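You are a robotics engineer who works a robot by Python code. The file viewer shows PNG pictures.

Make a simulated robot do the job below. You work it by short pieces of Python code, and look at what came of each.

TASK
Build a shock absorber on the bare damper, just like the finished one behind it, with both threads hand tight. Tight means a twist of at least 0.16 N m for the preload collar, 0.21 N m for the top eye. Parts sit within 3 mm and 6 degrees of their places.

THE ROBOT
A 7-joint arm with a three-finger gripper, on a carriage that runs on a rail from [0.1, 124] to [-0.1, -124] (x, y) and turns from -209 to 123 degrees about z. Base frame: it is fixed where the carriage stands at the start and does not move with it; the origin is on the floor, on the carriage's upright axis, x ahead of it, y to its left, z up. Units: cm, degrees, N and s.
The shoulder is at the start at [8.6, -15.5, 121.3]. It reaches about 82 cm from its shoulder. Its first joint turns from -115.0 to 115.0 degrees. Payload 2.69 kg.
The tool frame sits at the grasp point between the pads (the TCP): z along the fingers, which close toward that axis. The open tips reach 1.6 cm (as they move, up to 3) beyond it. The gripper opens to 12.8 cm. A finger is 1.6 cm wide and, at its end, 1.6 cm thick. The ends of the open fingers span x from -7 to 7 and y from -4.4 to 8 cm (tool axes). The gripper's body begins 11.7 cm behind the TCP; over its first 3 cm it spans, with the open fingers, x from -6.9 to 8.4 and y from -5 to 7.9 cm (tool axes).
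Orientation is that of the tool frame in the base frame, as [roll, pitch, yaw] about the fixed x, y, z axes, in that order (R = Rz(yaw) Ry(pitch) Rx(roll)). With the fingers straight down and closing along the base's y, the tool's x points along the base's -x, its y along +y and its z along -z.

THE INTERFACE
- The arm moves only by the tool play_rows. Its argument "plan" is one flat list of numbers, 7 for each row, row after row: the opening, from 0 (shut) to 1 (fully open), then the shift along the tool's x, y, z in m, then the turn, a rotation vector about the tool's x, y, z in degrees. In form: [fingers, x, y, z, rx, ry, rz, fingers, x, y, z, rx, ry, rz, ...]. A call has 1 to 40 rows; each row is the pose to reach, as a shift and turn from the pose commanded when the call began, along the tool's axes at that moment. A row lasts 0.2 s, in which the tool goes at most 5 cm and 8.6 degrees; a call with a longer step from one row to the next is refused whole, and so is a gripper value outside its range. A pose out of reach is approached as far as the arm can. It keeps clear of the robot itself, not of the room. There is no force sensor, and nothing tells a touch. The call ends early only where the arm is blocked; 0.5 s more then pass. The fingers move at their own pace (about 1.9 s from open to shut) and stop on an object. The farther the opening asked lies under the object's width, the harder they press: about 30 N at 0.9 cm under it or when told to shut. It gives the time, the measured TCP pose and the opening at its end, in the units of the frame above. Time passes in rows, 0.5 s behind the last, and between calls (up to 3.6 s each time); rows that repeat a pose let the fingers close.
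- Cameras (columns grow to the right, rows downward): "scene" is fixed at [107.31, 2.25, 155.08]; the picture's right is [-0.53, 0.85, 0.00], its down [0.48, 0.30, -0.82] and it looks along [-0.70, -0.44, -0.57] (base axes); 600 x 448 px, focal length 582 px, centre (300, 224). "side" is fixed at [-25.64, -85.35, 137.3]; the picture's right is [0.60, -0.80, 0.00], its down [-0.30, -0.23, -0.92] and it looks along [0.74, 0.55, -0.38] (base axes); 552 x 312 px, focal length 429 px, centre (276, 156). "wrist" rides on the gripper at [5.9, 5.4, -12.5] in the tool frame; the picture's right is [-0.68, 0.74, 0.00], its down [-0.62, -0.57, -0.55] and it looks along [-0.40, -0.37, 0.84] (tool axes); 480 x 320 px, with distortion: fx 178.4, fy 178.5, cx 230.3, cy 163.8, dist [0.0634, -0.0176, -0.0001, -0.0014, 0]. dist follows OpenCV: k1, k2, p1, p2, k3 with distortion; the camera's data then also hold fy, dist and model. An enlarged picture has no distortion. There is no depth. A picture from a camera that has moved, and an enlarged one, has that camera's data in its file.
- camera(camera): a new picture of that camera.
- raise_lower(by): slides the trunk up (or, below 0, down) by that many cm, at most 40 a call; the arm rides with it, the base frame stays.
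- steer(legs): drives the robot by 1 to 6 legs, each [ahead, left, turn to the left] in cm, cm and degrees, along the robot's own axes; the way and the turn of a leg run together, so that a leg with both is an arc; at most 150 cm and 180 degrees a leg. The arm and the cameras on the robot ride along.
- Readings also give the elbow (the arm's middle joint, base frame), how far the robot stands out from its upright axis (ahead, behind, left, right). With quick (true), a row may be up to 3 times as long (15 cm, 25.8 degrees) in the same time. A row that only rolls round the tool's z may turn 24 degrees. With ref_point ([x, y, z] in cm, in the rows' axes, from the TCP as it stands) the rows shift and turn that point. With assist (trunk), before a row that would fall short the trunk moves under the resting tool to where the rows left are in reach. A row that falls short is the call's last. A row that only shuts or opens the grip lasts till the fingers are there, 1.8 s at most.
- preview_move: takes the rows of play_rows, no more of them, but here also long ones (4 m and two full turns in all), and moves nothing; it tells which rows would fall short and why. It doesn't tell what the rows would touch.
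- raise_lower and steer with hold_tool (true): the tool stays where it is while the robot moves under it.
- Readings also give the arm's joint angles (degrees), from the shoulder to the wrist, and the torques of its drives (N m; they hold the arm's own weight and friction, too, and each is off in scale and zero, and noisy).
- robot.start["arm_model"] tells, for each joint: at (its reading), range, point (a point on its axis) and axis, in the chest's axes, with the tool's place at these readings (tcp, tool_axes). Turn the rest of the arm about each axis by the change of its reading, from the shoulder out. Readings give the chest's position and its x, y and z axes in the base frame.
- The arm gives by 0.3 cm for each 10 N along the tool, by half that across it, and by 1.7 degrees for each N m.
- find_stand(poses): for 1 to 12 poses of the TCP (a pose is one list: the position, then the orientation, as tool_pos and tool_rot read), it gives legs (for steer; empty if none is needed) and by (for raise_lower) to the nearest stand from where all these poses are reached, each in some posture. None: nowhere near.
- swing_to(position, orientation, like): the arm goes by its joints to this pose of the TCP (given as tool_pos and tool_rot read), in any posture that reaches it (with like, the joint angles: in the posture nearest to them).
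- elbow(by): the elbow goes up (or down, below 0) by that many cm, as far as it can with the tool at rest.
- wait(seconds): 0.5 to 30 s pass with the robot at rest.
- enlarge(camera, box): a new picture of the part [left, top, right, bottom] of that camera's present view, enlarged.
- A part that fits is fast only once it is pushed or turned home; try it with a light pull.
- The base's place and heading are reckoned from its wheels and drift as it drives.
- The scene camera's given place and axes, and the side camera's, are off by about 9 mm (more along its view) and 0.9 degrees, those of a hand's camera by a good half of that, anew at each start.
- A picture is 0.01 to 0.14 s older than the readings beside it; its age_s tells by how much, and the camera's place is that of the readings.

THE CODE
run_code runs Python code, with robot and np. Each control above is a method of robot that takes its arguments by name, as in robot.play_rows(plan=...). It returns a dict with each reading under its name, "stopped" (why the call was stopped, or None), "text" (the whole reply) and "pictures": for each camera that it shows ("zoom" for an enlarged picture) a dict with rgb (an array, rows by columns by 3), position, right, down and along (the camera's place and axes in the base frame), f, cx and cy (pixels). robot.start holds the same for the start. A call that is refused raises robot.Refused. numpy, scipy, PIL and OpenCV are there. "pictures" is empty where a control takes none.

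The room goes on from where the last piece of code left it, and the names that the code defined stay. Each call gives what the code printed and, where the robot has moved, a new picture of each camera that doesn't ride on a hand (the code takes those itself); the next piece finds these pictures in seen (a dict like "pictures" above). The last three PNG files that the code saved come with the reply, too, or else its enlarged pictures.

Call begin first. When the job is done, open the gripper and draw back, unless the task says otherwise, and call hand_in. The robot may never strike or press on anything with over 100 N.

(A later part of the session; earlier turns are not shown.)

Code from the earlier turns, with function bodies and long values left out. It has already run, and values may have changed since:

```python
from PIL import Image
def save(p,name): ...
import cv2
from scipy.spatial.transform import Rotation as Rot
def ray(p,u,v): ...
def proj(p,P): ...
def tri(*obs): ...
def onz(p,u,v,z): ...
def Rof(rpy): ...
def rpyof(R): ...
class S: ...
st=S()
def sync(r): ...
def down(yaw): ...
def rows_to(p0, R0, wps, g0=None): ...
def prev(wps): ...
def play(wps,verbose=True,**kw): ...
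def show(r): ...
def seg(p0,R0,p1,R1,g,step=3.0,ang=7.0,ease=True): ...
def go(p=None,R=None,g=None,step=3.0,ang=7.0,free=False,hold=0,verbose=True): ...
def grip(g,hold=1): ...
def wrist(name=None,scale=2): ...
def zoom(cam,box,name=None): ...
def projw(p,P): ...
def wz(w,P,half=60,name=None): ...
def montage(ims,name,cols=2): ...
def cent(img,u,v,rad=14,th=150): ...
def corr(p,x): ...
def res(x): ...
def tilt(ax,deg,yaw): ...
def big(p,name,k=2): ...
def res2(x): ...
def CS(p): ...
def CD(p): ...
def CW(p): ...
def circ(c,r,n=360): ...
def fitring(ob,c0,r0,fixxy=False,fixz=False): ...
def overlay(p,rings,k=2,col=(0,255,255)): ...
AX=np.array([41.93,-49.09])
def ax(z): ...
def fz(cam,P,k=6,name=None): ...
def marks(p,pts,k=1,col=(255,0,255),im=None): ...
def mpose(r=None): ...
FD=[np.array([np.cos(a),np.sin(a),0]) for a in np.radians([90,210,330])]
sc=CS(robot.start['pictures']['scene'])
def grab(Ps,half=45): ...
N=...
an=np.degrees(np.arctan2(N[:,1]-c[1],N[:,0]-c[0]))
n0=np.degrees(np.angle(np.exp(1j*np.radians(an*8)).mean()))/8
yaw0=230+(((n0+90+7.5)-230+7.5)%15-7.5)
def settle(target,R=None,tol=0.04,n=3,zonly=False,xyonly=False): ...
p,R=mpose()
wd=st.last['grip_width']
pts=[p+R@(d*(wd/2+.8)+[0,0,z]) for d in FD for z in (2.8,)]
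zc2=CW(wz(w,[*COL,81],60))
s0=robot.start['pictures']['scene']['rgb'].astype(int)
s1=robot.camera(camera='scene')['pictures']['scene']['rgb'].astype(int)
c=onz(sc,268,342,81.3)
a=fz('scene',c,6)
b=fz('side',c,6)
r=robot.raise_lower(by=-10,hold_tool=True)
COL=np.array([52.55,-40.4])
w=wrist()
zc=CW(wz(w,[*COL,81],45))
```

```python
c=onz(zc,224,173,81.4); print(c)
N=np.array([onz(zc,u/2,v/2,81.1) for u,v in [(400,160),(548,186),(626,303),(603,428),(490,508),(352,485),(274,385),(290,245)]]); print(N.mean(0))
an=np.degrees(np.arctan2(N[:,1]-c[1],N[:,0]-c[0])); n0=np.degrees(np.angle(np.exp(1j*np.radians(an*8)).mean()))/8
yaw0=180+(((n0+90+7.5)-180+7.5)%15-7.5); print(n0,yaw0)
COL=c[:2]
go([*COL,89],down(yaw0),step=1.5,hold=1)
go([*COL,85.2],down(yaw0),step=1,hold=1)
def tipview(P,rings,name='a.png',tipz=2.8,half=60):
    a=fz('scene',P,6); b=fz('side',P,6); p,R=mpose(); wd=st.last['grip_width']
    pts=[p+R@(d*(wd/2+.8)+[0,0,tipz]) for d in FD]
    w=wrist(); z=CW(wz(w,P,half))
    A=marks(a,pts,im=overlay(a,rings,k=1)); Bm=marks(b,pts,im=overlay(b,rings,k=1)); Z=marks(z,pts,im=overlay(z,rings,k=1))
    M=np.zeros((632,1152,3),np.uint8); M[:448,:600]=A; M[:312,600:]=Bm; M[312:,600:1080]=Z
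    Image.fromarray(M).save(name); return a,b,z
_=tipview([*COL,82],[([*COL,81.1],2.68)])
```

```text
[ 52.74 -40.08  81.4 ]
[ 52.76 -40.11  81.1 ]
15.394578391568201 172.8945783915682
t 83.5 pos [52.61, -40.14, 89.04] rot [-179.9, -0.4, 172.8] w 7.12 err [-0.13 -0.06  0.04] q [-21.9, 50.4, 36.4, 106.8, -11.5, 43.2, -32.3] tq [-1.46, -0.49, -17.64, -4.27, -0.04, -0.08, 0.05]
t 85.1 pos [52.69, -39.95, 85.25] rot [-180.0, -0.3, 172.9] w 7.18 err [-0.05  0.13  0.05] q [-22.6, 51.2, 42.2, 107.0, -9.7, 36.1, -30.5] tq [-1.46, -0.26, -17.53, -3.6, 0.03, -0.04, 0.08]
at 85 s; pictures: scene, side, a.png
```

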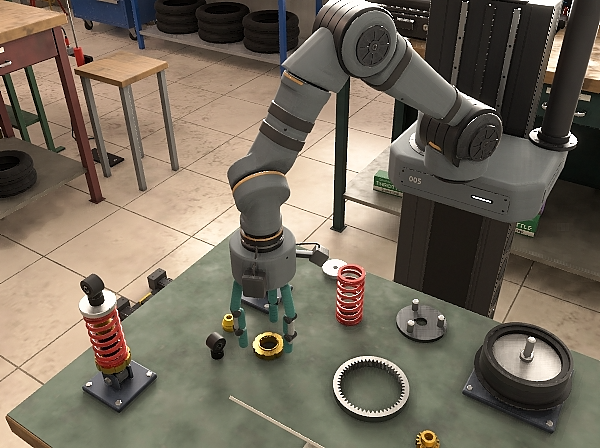

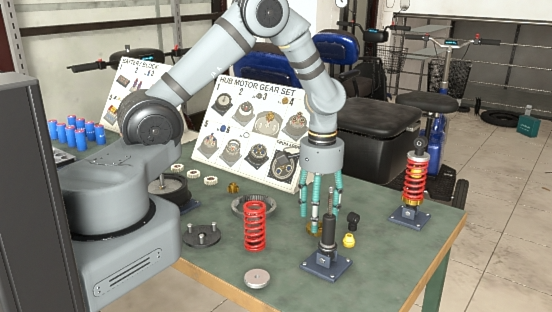

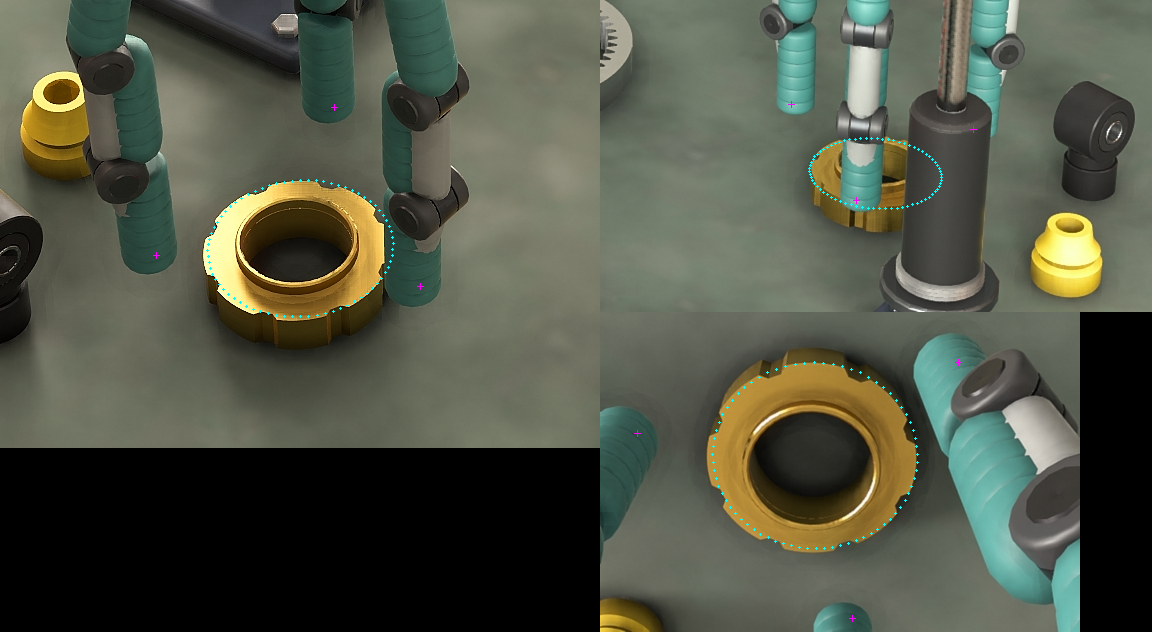

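```python
go([*COL,83.1],step=0.7,hold=1)
r=grip(0.45,1); r=grip(0.40,2); r=grip(0.355,3)
_=tipview([*COL,82],[([*COL,81.1],2.68)],tipz=2.95)
```

```text
t 86.7 pos [52.71, -39.94, 83.1] rot [-180.0, -0.3, 172.9] w 7.13 err [-0.03  0.14  0.  ] q [-22.9, 51.6, 45.6, 106.7, -8.7, 32.4, -29.5] tq [-1.15, -0.52, -18.22, -3.7, 0.01, -0.05, 0.03]
t 87.3 pos [52.72, -39.94, 83.1] rot [-180.0, -0.3, 172.9] w 5.74 err [-0.02  0.14  0.  ] q [-22.9, 51.6, 45.6, 106.7, -8.7, 32.4, -29.5] tq [-1.0, -0.88, -18.08, -3.92, -0.09, 0.0, 0.02]
t 88.1 pos [52.72, -39.95, 83.1] rot [-180.0, -0.3, 172.9] w 5.34 err [-0.02  0.13  0.  ] q [-22.9, 51.6, 45.5, 106.7, -8.7, 32.4, -29.5] tq [-1.03, -0.9, -18.31, -3.52, -0.08, -0.01, 0.03]
t 89.3 pos [52.72, -39.94, 83.11] rot [-180.0, -0.3, 172.9] w 5.34 err [-0.02  0.14  0.01] q [-22.9, 51.6, 45.5, 106.7, -8.6, 32.4, -29.6] tq [-1.01, -0.88, -18.39, -3.93, -0.09, -0.02, 0.03]
at 89 s; pictures: scene, side, a.png
```

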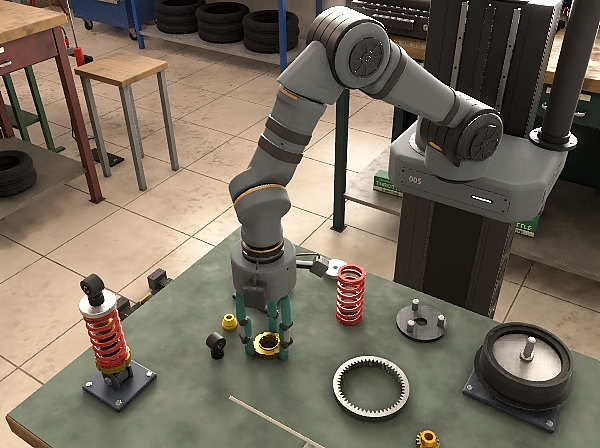

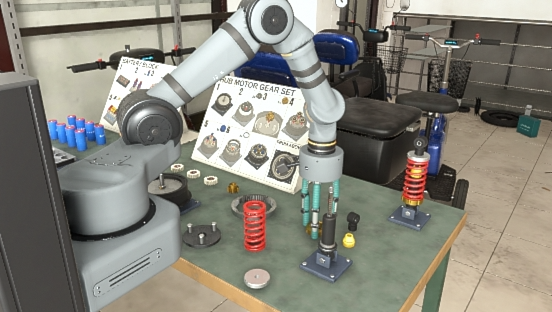

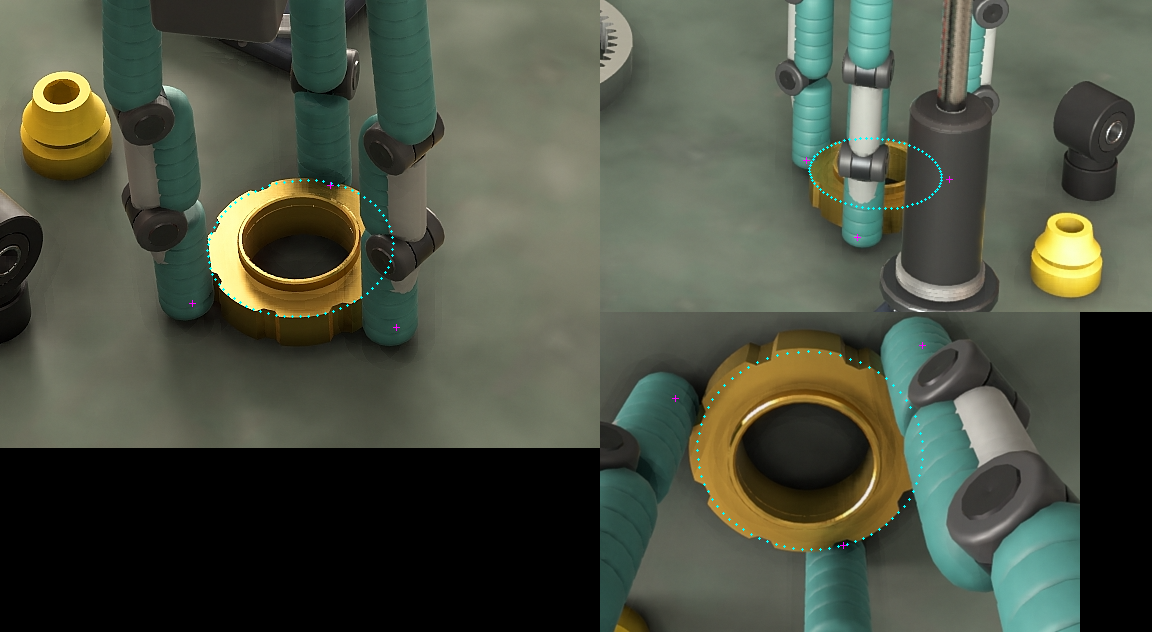

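```python
go([*COL,88],step=1,verbose=False)
go([*COL,105],step=3,verbose=False)
go([*AX,105],down(270),step=2,hold=1)
r=go([*AX,103.2],down(270),step=1,hold=2)
p,R=mpose(); cc=p+R@[0,0,3.15-1.2]
_=tipview([*AX,100],[(cc,2.68),(ax(99.24),.45)],tipz=2.95)
```

```text
t 96.9 pos [41.9, -48.96, 105.07] rot [179.9, 0.0, -90.1] w 5.34 err [-0.03  0.13  0.07] q [9.7, 31.9, 2.8, 115.1, -20.4, 73.2, -151.9] tq [-1.39, -0.66, -9.79, -6.13, -0.19, -0.07, 0.07]
t 97.8 pos [41.84, -48.99, 103.3] rot [-180.0, 0.0, -90.1] w 5.34 err [-0.09  0.1   0.1 ] q [9.2, 32.5, 4.3, 117.8, -18.7, 68.0, -150.2] tq [-0.79, -0.74, -10.32, -5.87, -0.07, -0.04, 0.02]
at 98 s; pictures: scene, side, a.png
```

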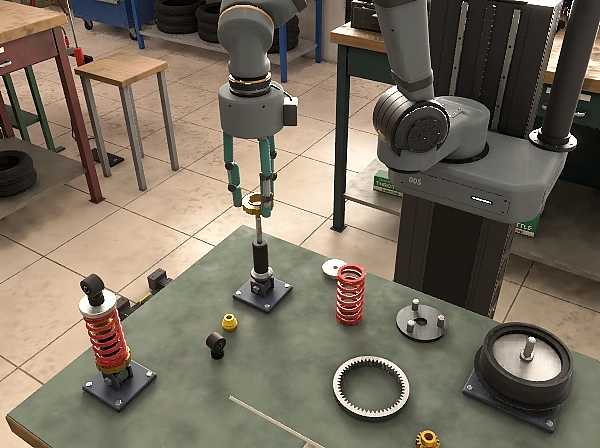

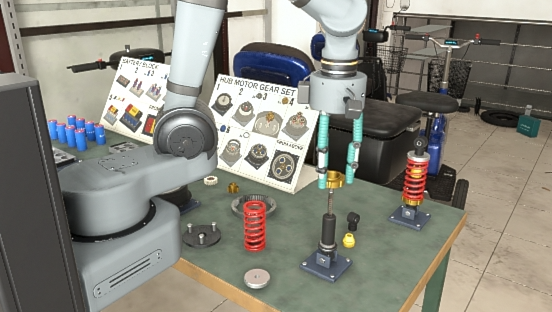

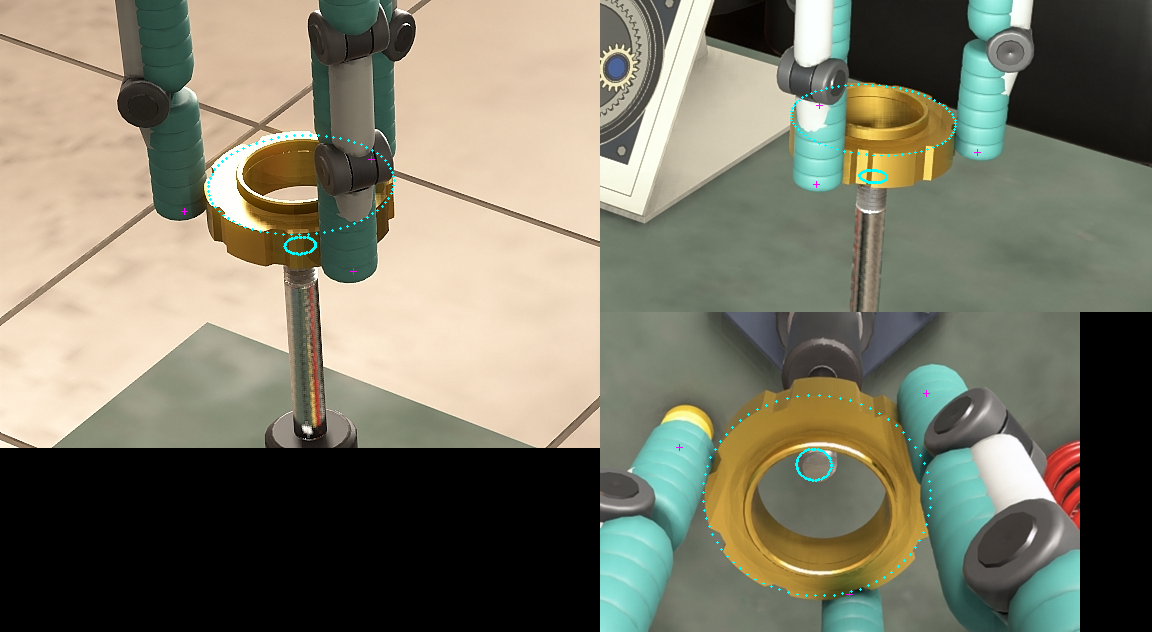

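```python
r=go([*AX,96.4],step=1.0,hold=2)
p,R=mpose(); cc=p+R@[0,0,3.15-1.5]
a=fz('scene',ax(93.5),6); b=fz('side',ax(93.5),6); w=wrist(); z=CW(wz(w,ax(93.5),40))
rings=[(cc,1.71),(ax(92.36),1.4),(p+R@[0,0,3.15],2.68)]
Image.fromarray(overlay(a,rings)).save('a.png');Image.fromarray(overlay(b,rings)).save('b.png');Image.fromarray(overlay(z,rings)).save('c.png')
```

```text
t 100.1 pos [41.93, -49.02, 96.34] rot [179.9, 0.0, -90.1] w 5.34 err [ 0.    0.07 -0.06] q [7.7, 34.7, 12.3, 126.7, -12.5, 47.8, -144.7] tq [-1.21, -0.79, -11.83, -5.06, -0.11, 0.03, 0.04]
at 100 s; pictures: scene, side, a.png, b.png, c.png
```

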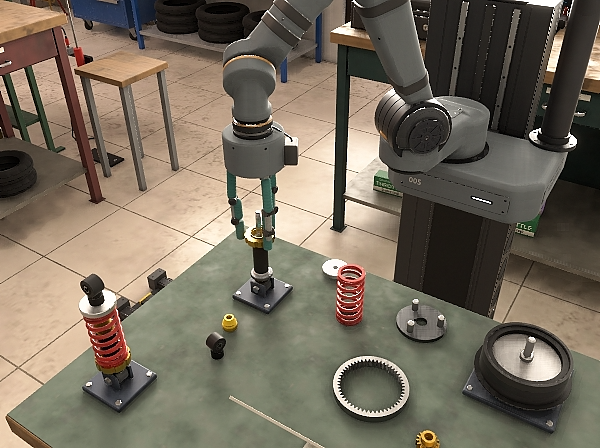

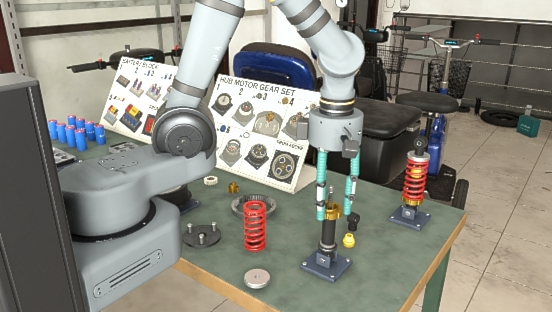

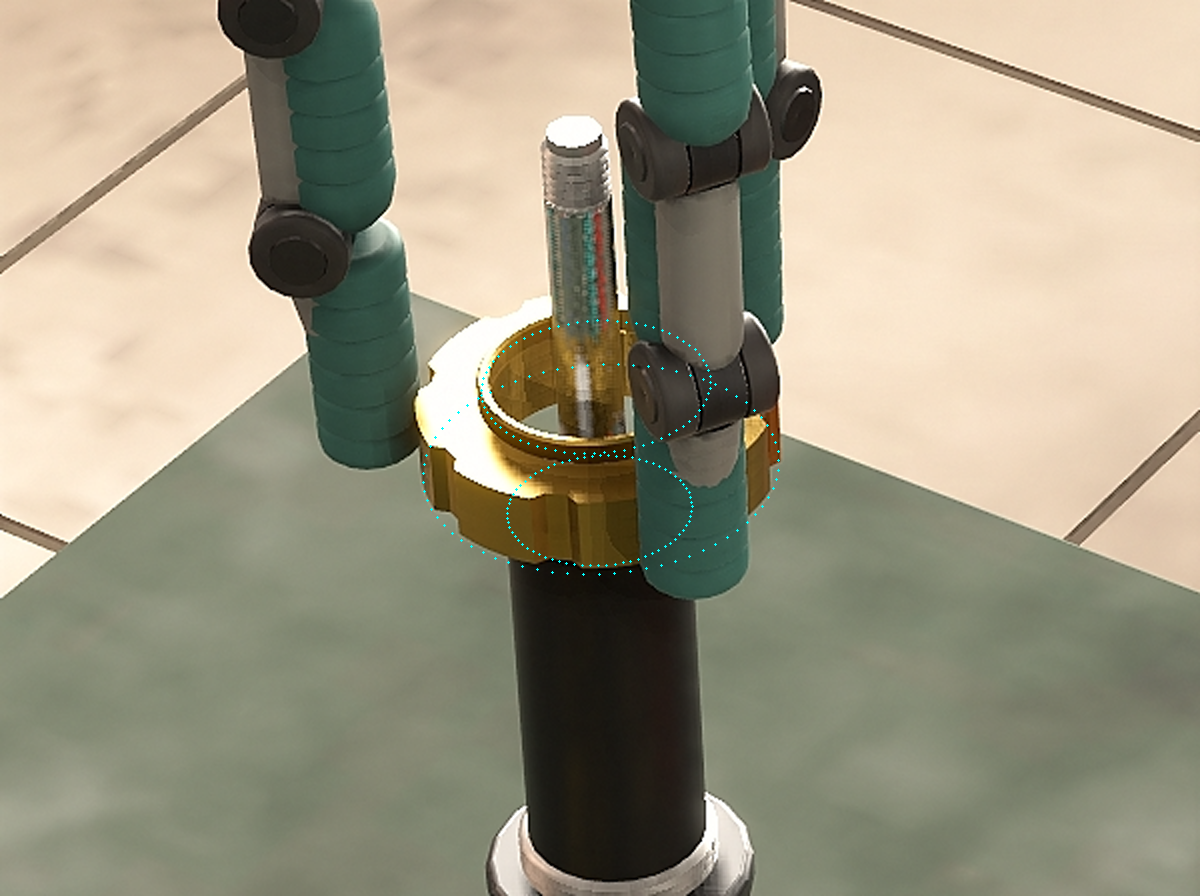

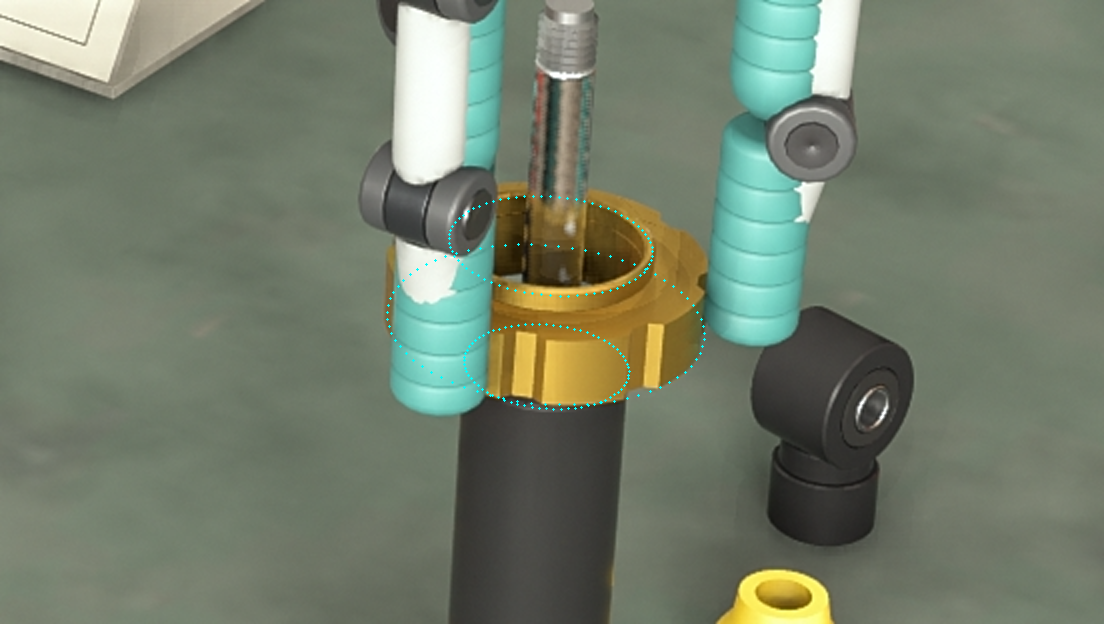

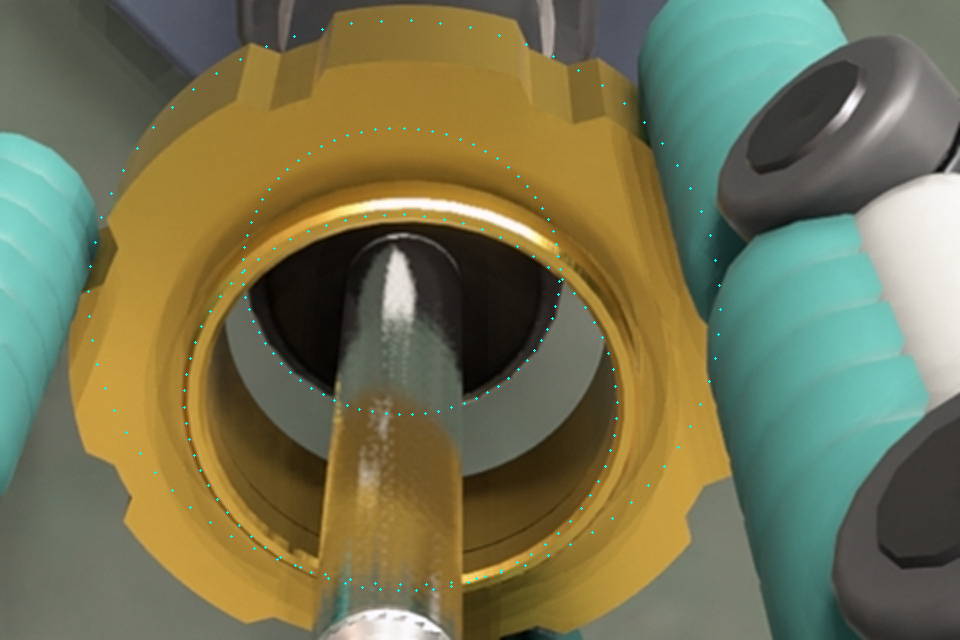

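```python
def rel(d,step=0.5,hold=1,verbose=True,g=None): return go(st.p+np.array(d,float),step=step,hold=hold,verbose=verbose,g=g)
rel([0.03,-0.05,0])
for i in range(6):
    r=rel([0,0,-0.5],step=0.25)
    if r['tool_pos'][2]-st.p[2]>0.25: print('resist'); break
_=tipview(ax(92),[(ax(92.36),1.4)],tipz=2.95)
```

```text
t 100.6 pos [41.94, -49.02, 96.36] rot [179.9, 0.0, -90.1] w 5.34 err [-0.02  0.12 -0.04] q [7.7, 34.7, 12.3, 126.6, -12.6, 47.9, -144.7] tq [-0.8, -0.85, -11.75, -5.1, -0.12, 0.0, 0.02]
t 101.5 pos [41.75, -49.04, 95.98] rot [179.9, 0.0, -90.3] w 5.34 err [-0.21  0.1   0.08] q [7.7, 34.9, 12.9, 127.2, -12.1, 46.4, -144.5] tq [-1.32, -0.74, -11.54, -4.68, -0.14, -0.06, 0.07]
t 102.4 pos [41.79, -49.16, 95.59] rot [179.9, 0.0, -90.3] w 5.34 err [-0.17 -0.02  0.19] q [7.7, 34.9, 13.7, 127.4, -11.8, 45.3, -144.2] tq [-1.37, -0.44, -11.38, -4.49, 0.0, -0.05, 0.06]
t 103.1 pos [41.83, -49.11, 94.93] rot [179.9, 0.0, -90.3] w 5.34 err [-0.13  0.03  0.03] q [7.5, 35.1, 14.4, 128.1, -11.4, 43.7, -143.8] tq [-1.12, -0.81, -12.19, -4.44, -0.06, -0.08, 0.05]
t 103.8 pos [41.89, -48.96, 94.28] rot [179.9, -0.1, -90.2] w 5.34 err [-0.07  0.18 -0.12] q [4.5, 39.5, 16.1, 127.3, -11.1, 42.7, -144.9] tq [-1.17, -0.75, -12.58, -4.42, -0.2, -0.09, 0.06]
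t 104.5 pos [41.74, -49.15, 93.87] rot [-180.0, -0.1, -90.2] w 5.34 err [-0.22 -0.01 -0.03] q [4.5, 39.6, 16.8, 127.7, -10.7, 41.3, -144.6] tq [-0.82, -0.61, -12.68, -4.22, -0.06, -0.05, 0.0]
t 105.2 pos [41.97, -48.96, 93.45] rot [179.9, 0.2, -90.1] w 5.34 err [0.01 0.18 0.05] q [4.3, 39.7, 17.7, 128.0, -10.3, 39.9, -144.1] tq [-0.83, -0.34, -12.87, -4.3, -0.04, -0.09, 0.0]
at 105 s; pictures: scene, side, a.png
```

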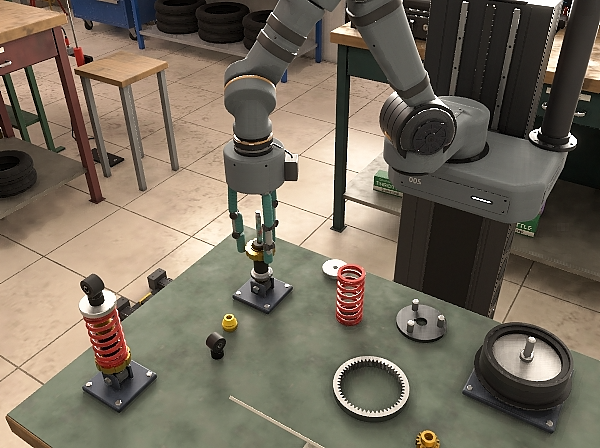

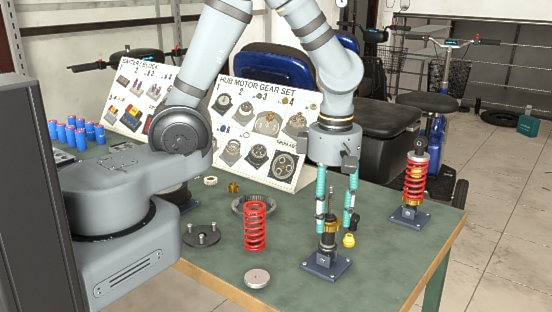

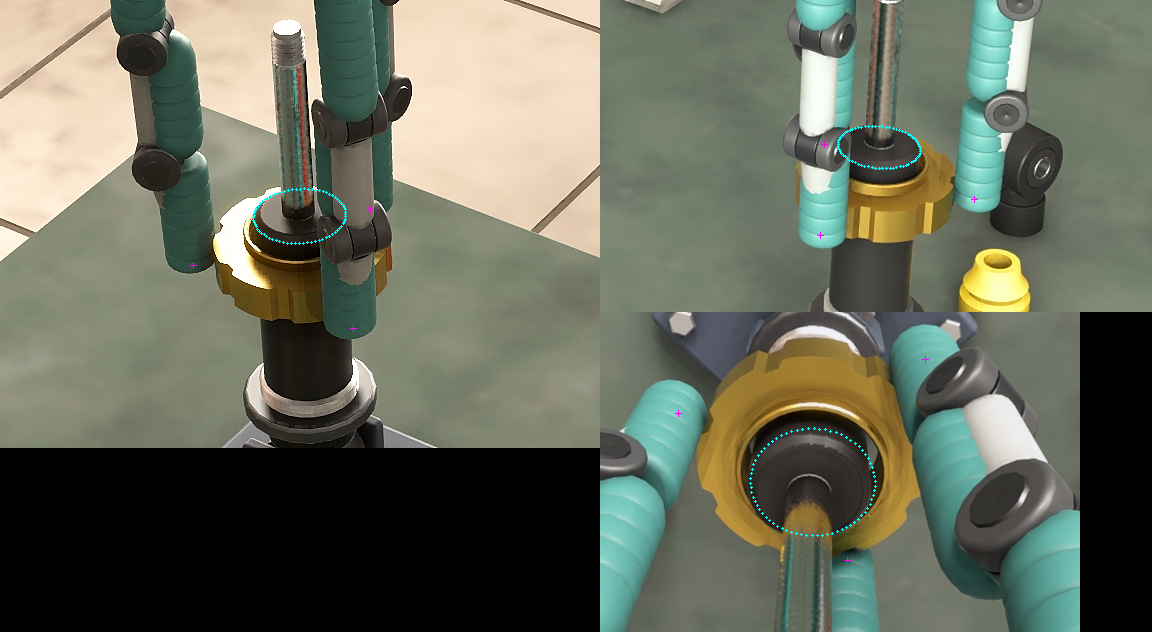

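```python
rel([0.04,0,0],verbose=False)
for i in range(4):
    r=rel([0,0,-0.9],step=0.3)
    if r['tool_pos'][2]-st.p[2]>0.3: print('resist'); break
print(st.p)
def look(P,rings=[],half=45,pre=''):
    a=fz('scene',P,6); b=fz('side',P,6); w=wrist(); z=CW(wz(w,P,half))
    A=overlay(a,rings,k=2)[148:748,300:900]; Bm=overlay(b,rings,k=2)[12:612,252:852]; Z=overlay(z,rings,k=2)[20:620,130:830]
    Image.fromarray(np.concatenate([A,Bm,Z],1)).save(pre+'a.png'); return a,b,z
L0=look(ax(86.5),[(ax(85.4),2.68),(ax(86.2),1.56)])
```

```text
t 107.2 pos [41.93, -49.02, 92.54] rot [180.0, 0.1, -90.1] w 5.34 err [-0.07  0.12  0.04] q [4.1, 39.9, 19.0, 128.6, -9.7, 37.6, -143.5] tq [-1.3, -0.75, -12.94, -4.25, -0.17, 0.05, 0.05]
t 108.7 pos [41.88, -49.05, 91.58] rot [180.0, 0.1, -90.1] w 5.34 err [-0.12  0.09 -0.02] q [4.0, 40.2, 20.7, 129.1, -9.0, 35.2, -143.0] tq [-1.1, -0.77, -12.92, -3.85, -0.03, -0.08, 0.06]
t 110.2 pos [41.83, -49.03, 90.73] rot [179.9, 0.1, -90.1] w 5.34 err [-0.17  0.11  0.03] q [3.7, 40.5, 22.1, 129.6, -8.4, 32.8, -142.4] tq [-0.78, -1.06, -13.08, -4.09, -0.13, 0.0, 0.02]
t 111.7 pos [41.85, -49.04, 89.81] rot [-180.0, 0.0, -90.1] w 5.34 err [-0.15  0.1   0.01] q [3.6, 40.7, 23.9, 129.9, -7.8, 30.4, -141.8] tq [-1.0, -0.81, -13.29, -3.75, -0.05, -0.06, 0.06]
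[ 42.   -49.14  89.8 ]
at 112 s; pictures: scene, side, a.png
```

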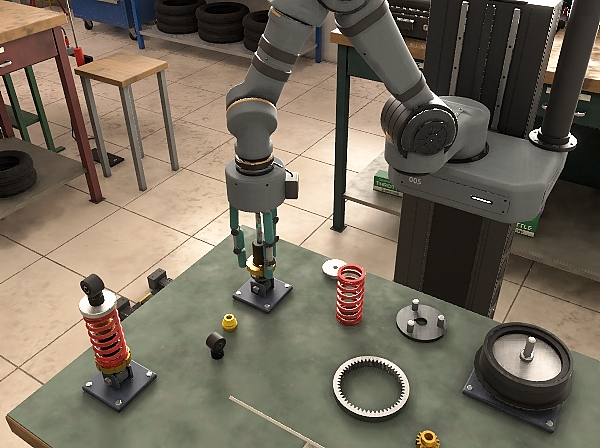

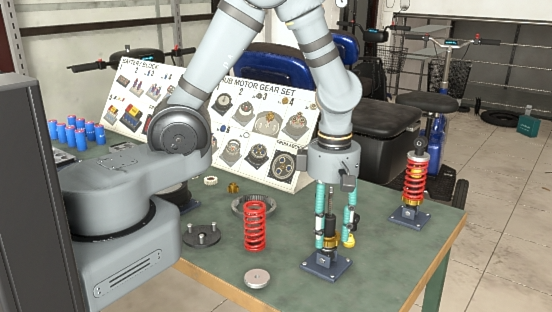

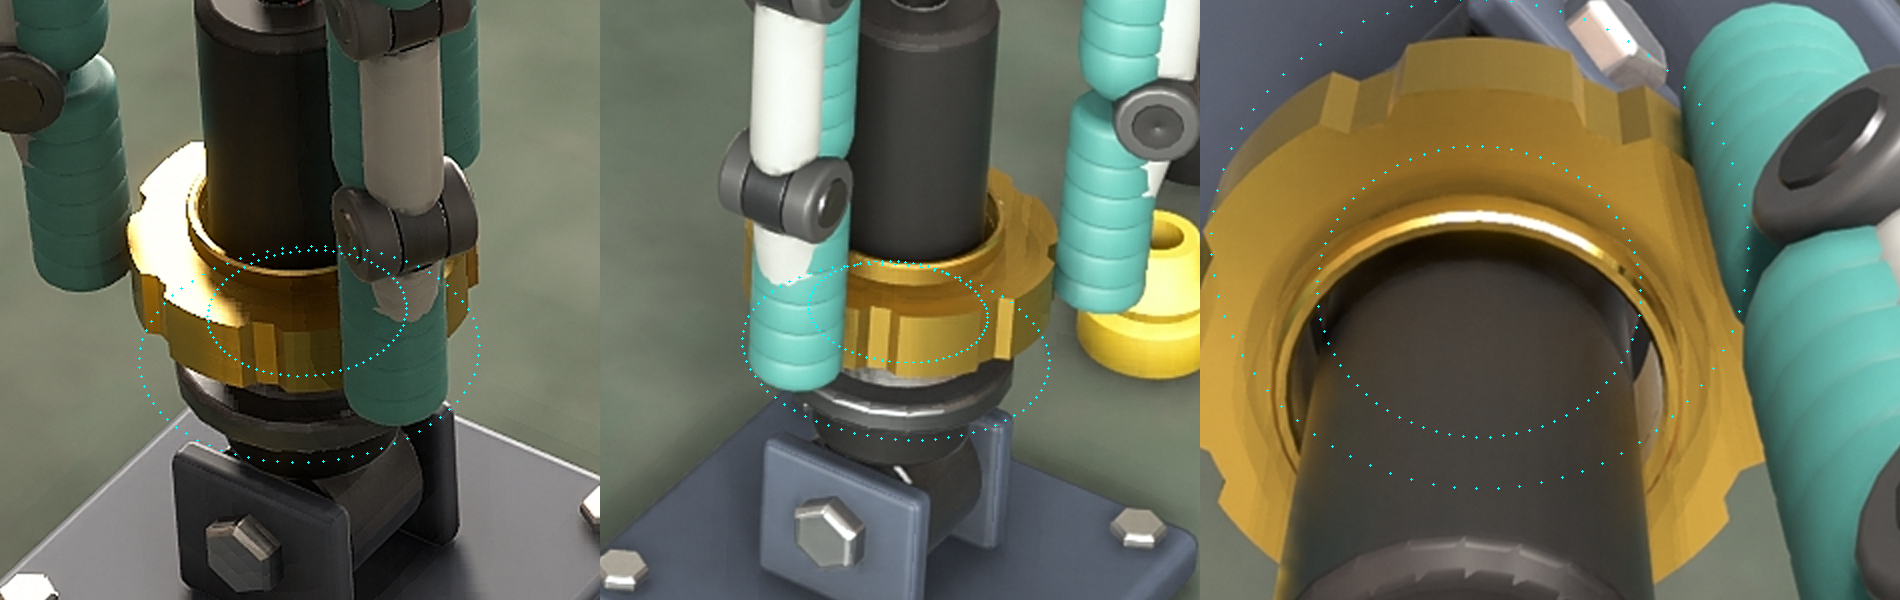

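```python
def shift(ref,img,box,m=30):
    x0,y0,x1,y1=box; t=cv2.cvtColor(np.ascontiguousarray(ref[y0:y1,x0:x1]),cv2.COLOR_RGB2GRAY).astype(np.float32)
    X0=max(0,x0-m);Y0=max(0,y0-m)
    s=cv2.cvtColor(np.ascontiguousarray(img[Y0:y1+m,X0:x1+m]),cv2.COLOR_RGB2GRAY).astype(np.float32)
    c=cv2.matchTemplate(s,t,cv2.TM_CCOEFF_NORMED); j,i=np.unravel_index(c.argmax(),c.shape)
    def sub(a,b,c_): return 0.5*(a-c_)/(a-2*b+c_)
    dx=sub(*c[j,i-1:i+2]) if 0<i<c.shape[1]-1 else 0; dy=sub(*c[j-1:j+2,i]) if 0<j<c.shape[0]-1 else 0
    return np.array([X0+i+dx-x0,Y0+j+dy-y0]),c.max()
ppc=(proj(L0[1],ax(86))-proj(L0[1],ax(87)))[1]; print(ppc)
kn=(190,75,250,125); cb=(255,158,330,190)
for i in range(6):
    r=rel([0,0,-0.15],step=0.15)
    b=fz('side',ax(86.5),6)
    d1=shift(L0[1]['rgb'],b['rgb'],kn)[0]/ppc; d2=shift(L0[1]['rgb'],b['rgb'],cb)[0]/ppc
    print('  cmd',round(89.8-st.p[2],2),'finger',d1,'collar',d2)
    if (89.8-st.p[2])-d2[1]>0.14: break
L1=look(ax(86.5),[(ax(85.4),2.68)])
```

```text
24.176081100728993
t 112.4 pos [41.77, -49.03, 89.69] rot [179.9, 0.0, -90.2] w 5.34 err [-0.23  0.11  0.04] q [3.6, 40.7, 24.1, 130.0, -7.7, 30.1, -141.7] tq [-1.2, -0.89, -13.83, -3.55, -0.12, -0.04, 0.05]
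  cmd 0.15 finger [0.01 0.13] collar [0.01 0.13]
t 113.1 pos [41.79, -49.02, 89.55] rot [179.9, 0.0, -90.2] w 5.34 err [-0.21  0.12  0.05] q [3.5, 40.8, 24.4, 130.0, -7.6, 29.7, -141.6] tq [-1.32, -0.62, -13.5, -3.43, -0.05, -0.06, 0.06]
  cmd 0.3 finger [-0.02  0.32] collar [-0.03  0.31]
t 113.8 pos [41.99, -49.05, 89.49] rot [180.0, 0.0, -90.1] w 5.33 err [-0.01  0.09  0.14] q [3.5, 40.8, 24.7, 130.1, -7.4, 29.3, -141.6] tq [-0.78, -0.32, -13.3, -3.24, -0.32, 0.03, 0.06]
  cmd 0.45 finger [-0.01  0.44] collar [-0.01  0.41]
t 114.5 pos [42.03, -49.03, 89.44] rot [180.0, 0.0, -90.1] w 5.33 err [0.03 0.11 0.24] q [3.5, 40.8, 24.8, 130.1, -7.3, 29.1, -141.6] tq [0.12, -0.14, -12.05, -2.74, -0.56, 0.13, 0.04]
  cmd 0.6 finger [-0.01  0.48] collar [0.01 0.47]
t 115.2 pos [42.03, -49.03, 89.44] rot [180.0, 0.0, -90.1] w 5.33 err [0.03 0.11 0.39] q [3.5, 40.8, 24.9, 130.0, -7.3, 29.0, -141.6] tq [0.17, 0.08, -9.09, -1.94, -0.43, -0.04, 0.01]
  cmd 0.75 finger [-0.    0.48] collar [0.01 0.47]
at 115 s; pictures: scene, side, a.png
```

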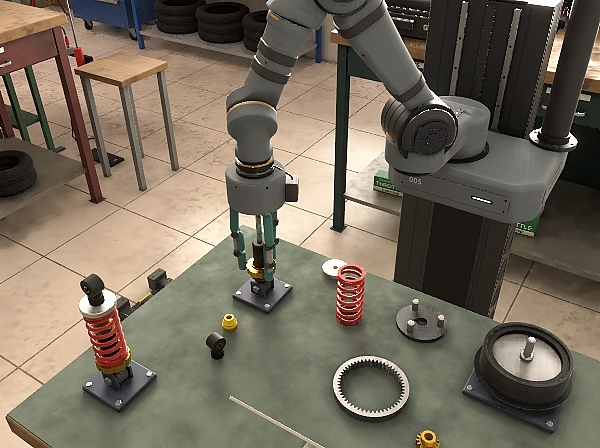

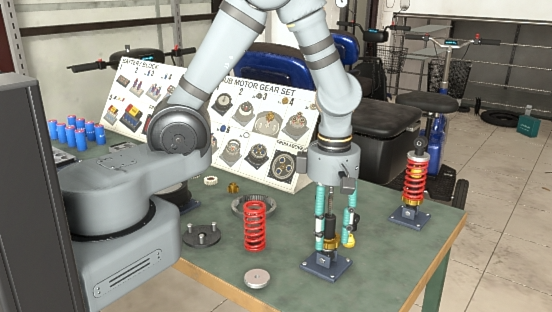

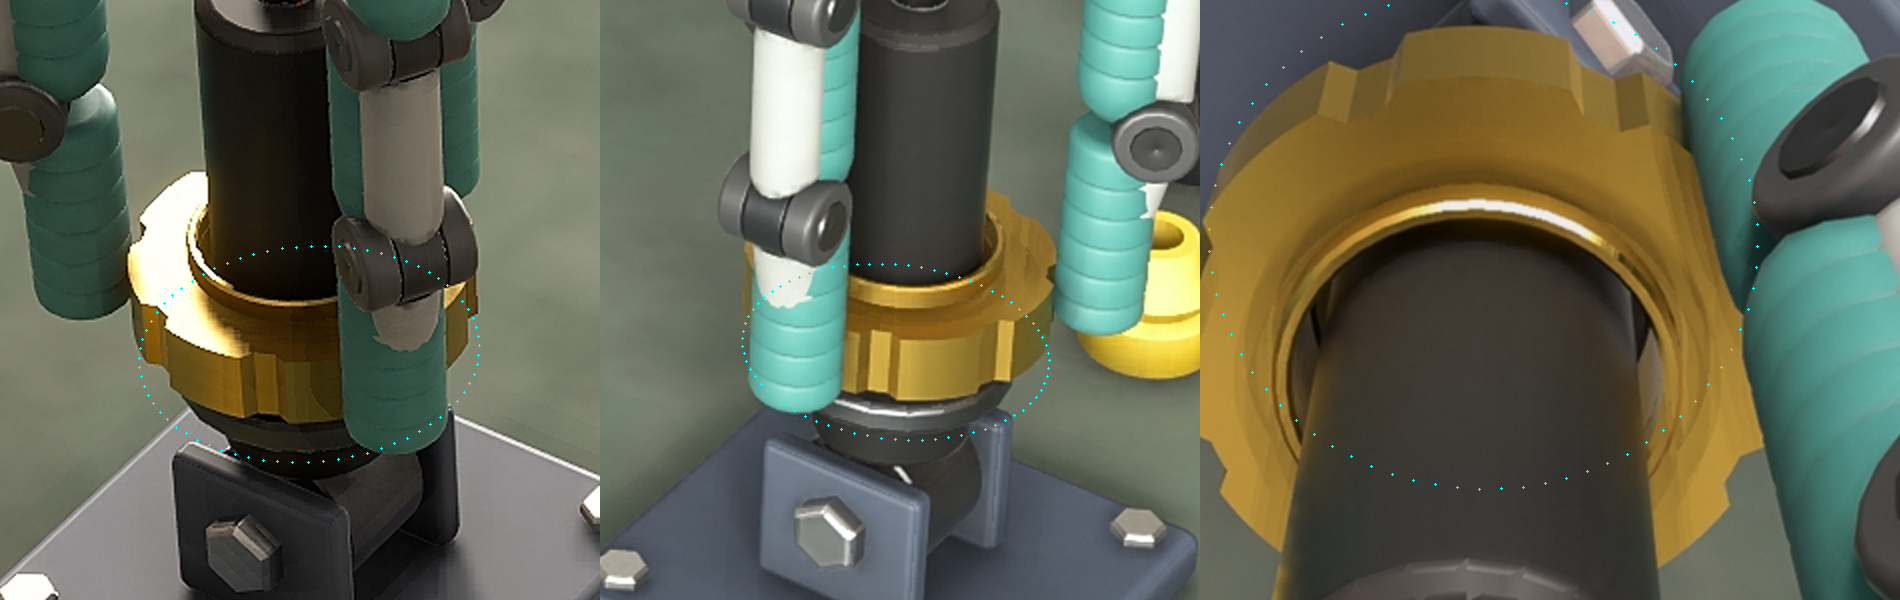

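```python
rel([0,0,0.15],step=0.15)
grip(0.388,2)
st.yaw=270.0
def turn(deg,dz=0,rate=10,hold=0):
    # deg>0 : clockwise from above
    R1=st.R@Rot.from_rotvec([0,0,np.radians(deg)]).as_matrix()
    n=max(1,int(np.ceil(abs(deg)/rate)))
    wps=[(st.p+np.array([0,0,dz*k/n]),st.R@Rot.from_rotvec([0,0,np.radians(deg*k/n)]).as_matrix(),st.g) for k in range(1,n+1)]
    r=play(wps+[wps[-1]]*hold,False); st.yaw-=deg
    ye=(r['tool_rot'][2]-rpyof(st.R)[2]+180)%360-180
    print('yaw %.1f lag %.1f zc %.2f err'%(st.yaw,ye,st.p[2]),np.array(r['tool_pos'])-st.p,'w',r['grip_width'],'q1,q7',r['joint angles'][0],r['joint angles'][6],'tq',r['joint torques'])
    return r
def ctrack():
    b=fz('side',ax(86.5),6)
    d1,c1=shift(L1[1]['rgb'],b['rgb'],(190,87,250,137)); 
    im=b['rgb'].astype(int); gold=(im[...,0]-im[...,2]>45)&(im[...,0]>im[...,1])
    low=[np.nonzero(gold[120:240,u])[0].max()+120 for u in range(255,300) if gold[120:240,u].any()]
    print('   finger',d1/ppc,round(float(c1),2),'collar low row',np.percentile(low,80) if low else None)
    return b
ctrack()
for i in range(4): turn(30,-0.012)
ctrack()
L2=look(ax(86.5),[(ax(85.4),2.68)])
```

```text
t 115.9 pos [42.03, -49.03, 89.44] rot [-179.9, 0.0, -90.1] w 5.33 err [0.03 0.11 0.24] q [3.5, 40.8, 24.7, 130.2, -7.3, 29.0, -141.6] tq [-0.36, 0.46, -11.84, -1.5, -0.38, 0.2, 0.02]
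t 116.5 pos [41.97, -49.04, 89.41] rot [-179.9, 0.0, -90.1] w 5.36 err [-0.03  0.1   0.21] q [3.5, 40.8, 24.7, 130.2, -7.1, 28.9, -141.7] tq [-0.04, 0.24, -12.54, -2.37, -0.49, -0.05, 0.02]
   finger [-0.02  0.03] 0.98 collar low row 206.0
yaw 240.0 lag 0.3 zc 89.19 err [-0.04  0.11  0.21] w 5.36 q1,q7 0.0 -113.7 tq [-0.35, 0.98, -11.95, -2.67, -0.64, 0.08, 0.07]
yaw 210.0 lag -0.3 zc 89.18 err [-0.02  0.1   0.19] w 5.36 q1,q7 -3.4 -84.5 tq [-0.31, 1.01, -13.08, -2.64, -0.47, -0.04, 0.05]
yaw 180.0 lag 0.1 zc 89.16 err [-0.16  0.17  0.17] w 5.36 q1,q7 -6.5 -56.7 tq [-0.23, 0.67, -12.79, -3.37, -0.37, 0.05, 0.08]
yaw 150.0 lag -0.2 zc 89.15 err [-0.16  0.18  0.17] w 5.36 q1,q7 -9.7 -27.5 tq [-0.53, 0.79, -13.43, -2.75, -0.41, -0.04, 0.07]
   finger [-0.01  0.12] 0.99 collar low row 206.0
at 120 s; pictures: scene, side, a.png
```

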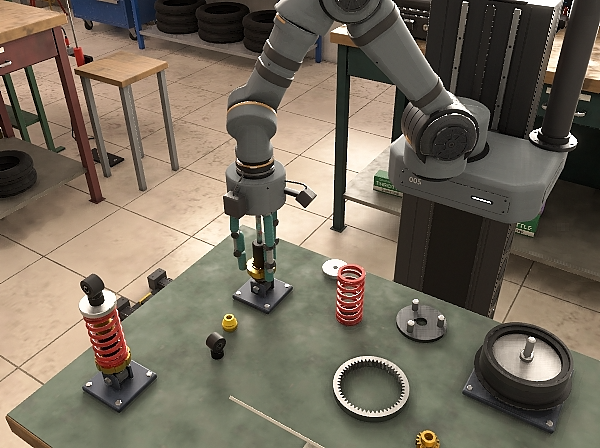

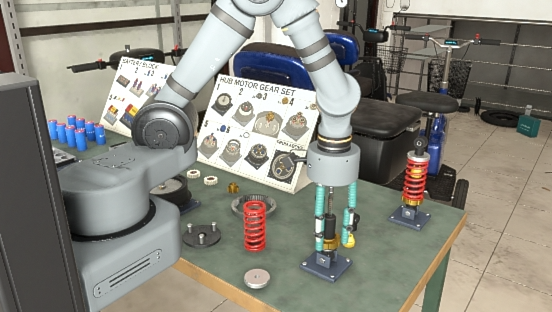

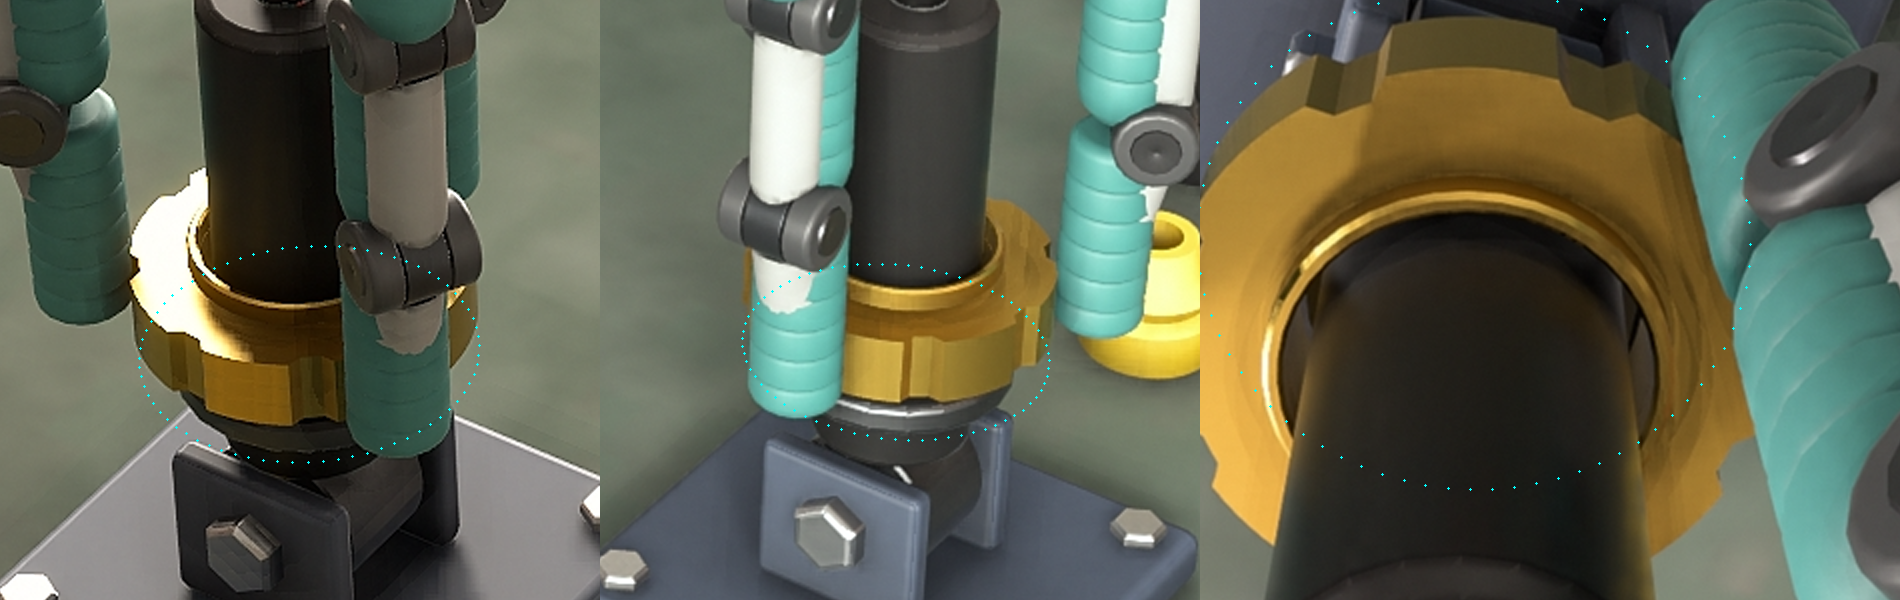

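```python
rel([0.06,0.0,0],verbose=False)
for i in range(4): turn(30,-0.022)
ctrack()
for i in range(2): turn(30,-0.022)
print(st.last['text'])
L2=look(ax(86.5),[(ax(85.4),2.68)])
```

```text
yaw 120.0 lag 0.0 zc 89.13 err [-0.21  0.19  0.17] w 5.36 q1,q7 -12.7 1.8 tq [-1.02, -0.21, -13.41, -3.84, -0.14, -0.03, 0.07]
yaw 90.0 lag -0.2 zc 89.11 err [-0.21  0.2   0.18] w 5.36 q1,q7 -15.4 31.0 tq [-0.49, 1.35, -13.66, -3.51, -0.5, 0.01, 0.07]
yaw 60.0 lag -0.1 zc 89.09 err [-0.04  0.11  0.17] w 5.36 q1,q7 -20.6 59.4 tq [0.13, 0.48, -13.81, -3.73, -0.44, 0.03, 0.07]
yaw 30.0 lag -0.1 zc 89.06 err [-0.03  0.11  0.19] w 5.36 q1,q7 -22.8 89.0 tq [-1.06, 0.13, -14.61, -3.9, -0.18, 0.0, 0.1]
   finger [0.02 0.17] 0.98 collar low row 208.0
yaw 0.0 lag -0.3 zc 89.04 err [-0.02  0.11  0.2 ] w 5.36 q1,q7 -24.8 118.9 tq [-0.8, -0.06, -14.55, -4.01, -0.25, -0.02, 0.1]
yaw -30.0 lag -0.1 zc 89.02 err [-0.02  0.1   0.2 ] w 5.36 q1,q7 -26.7 148.1 tq [-0.22, 0.93, -14.74, -3.7, -0.55, 0.04, 0.07]
t: 126.9
tool_pos: [42.04, -49.04, 89.22]
tool_rot: [179.9, 0.1, -30.1]
grip_width: 5.36
joint angles: [-26.7, 78.3, 34.3, 110.7, -10.6, 40.6, 148.1]
joint torques: [-0.22, 0.93, -14.74, -3.7, -0.55, 0.04, 0.07]
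elbow: [32.01, -36.11, 134.35]
joints allow a turn about the tool's z of: [20.0, -340.0]
trunk travel left (down, up): [-74.0, 25.0]
robot x, y, heading: [0.01, -28.43, 0.1]
stands out: [48.8, 21.8, 173.4, 116.7]
chest position: [-0.13, -28.43, 112.59]
chest axes: [[1.0, 0.0001, -0.0001], [-0.0001, 1.0, -0.0002], [0.0001, 0.0002, 1.0]]
at 127 s; pictures: scene, side, a.png
```

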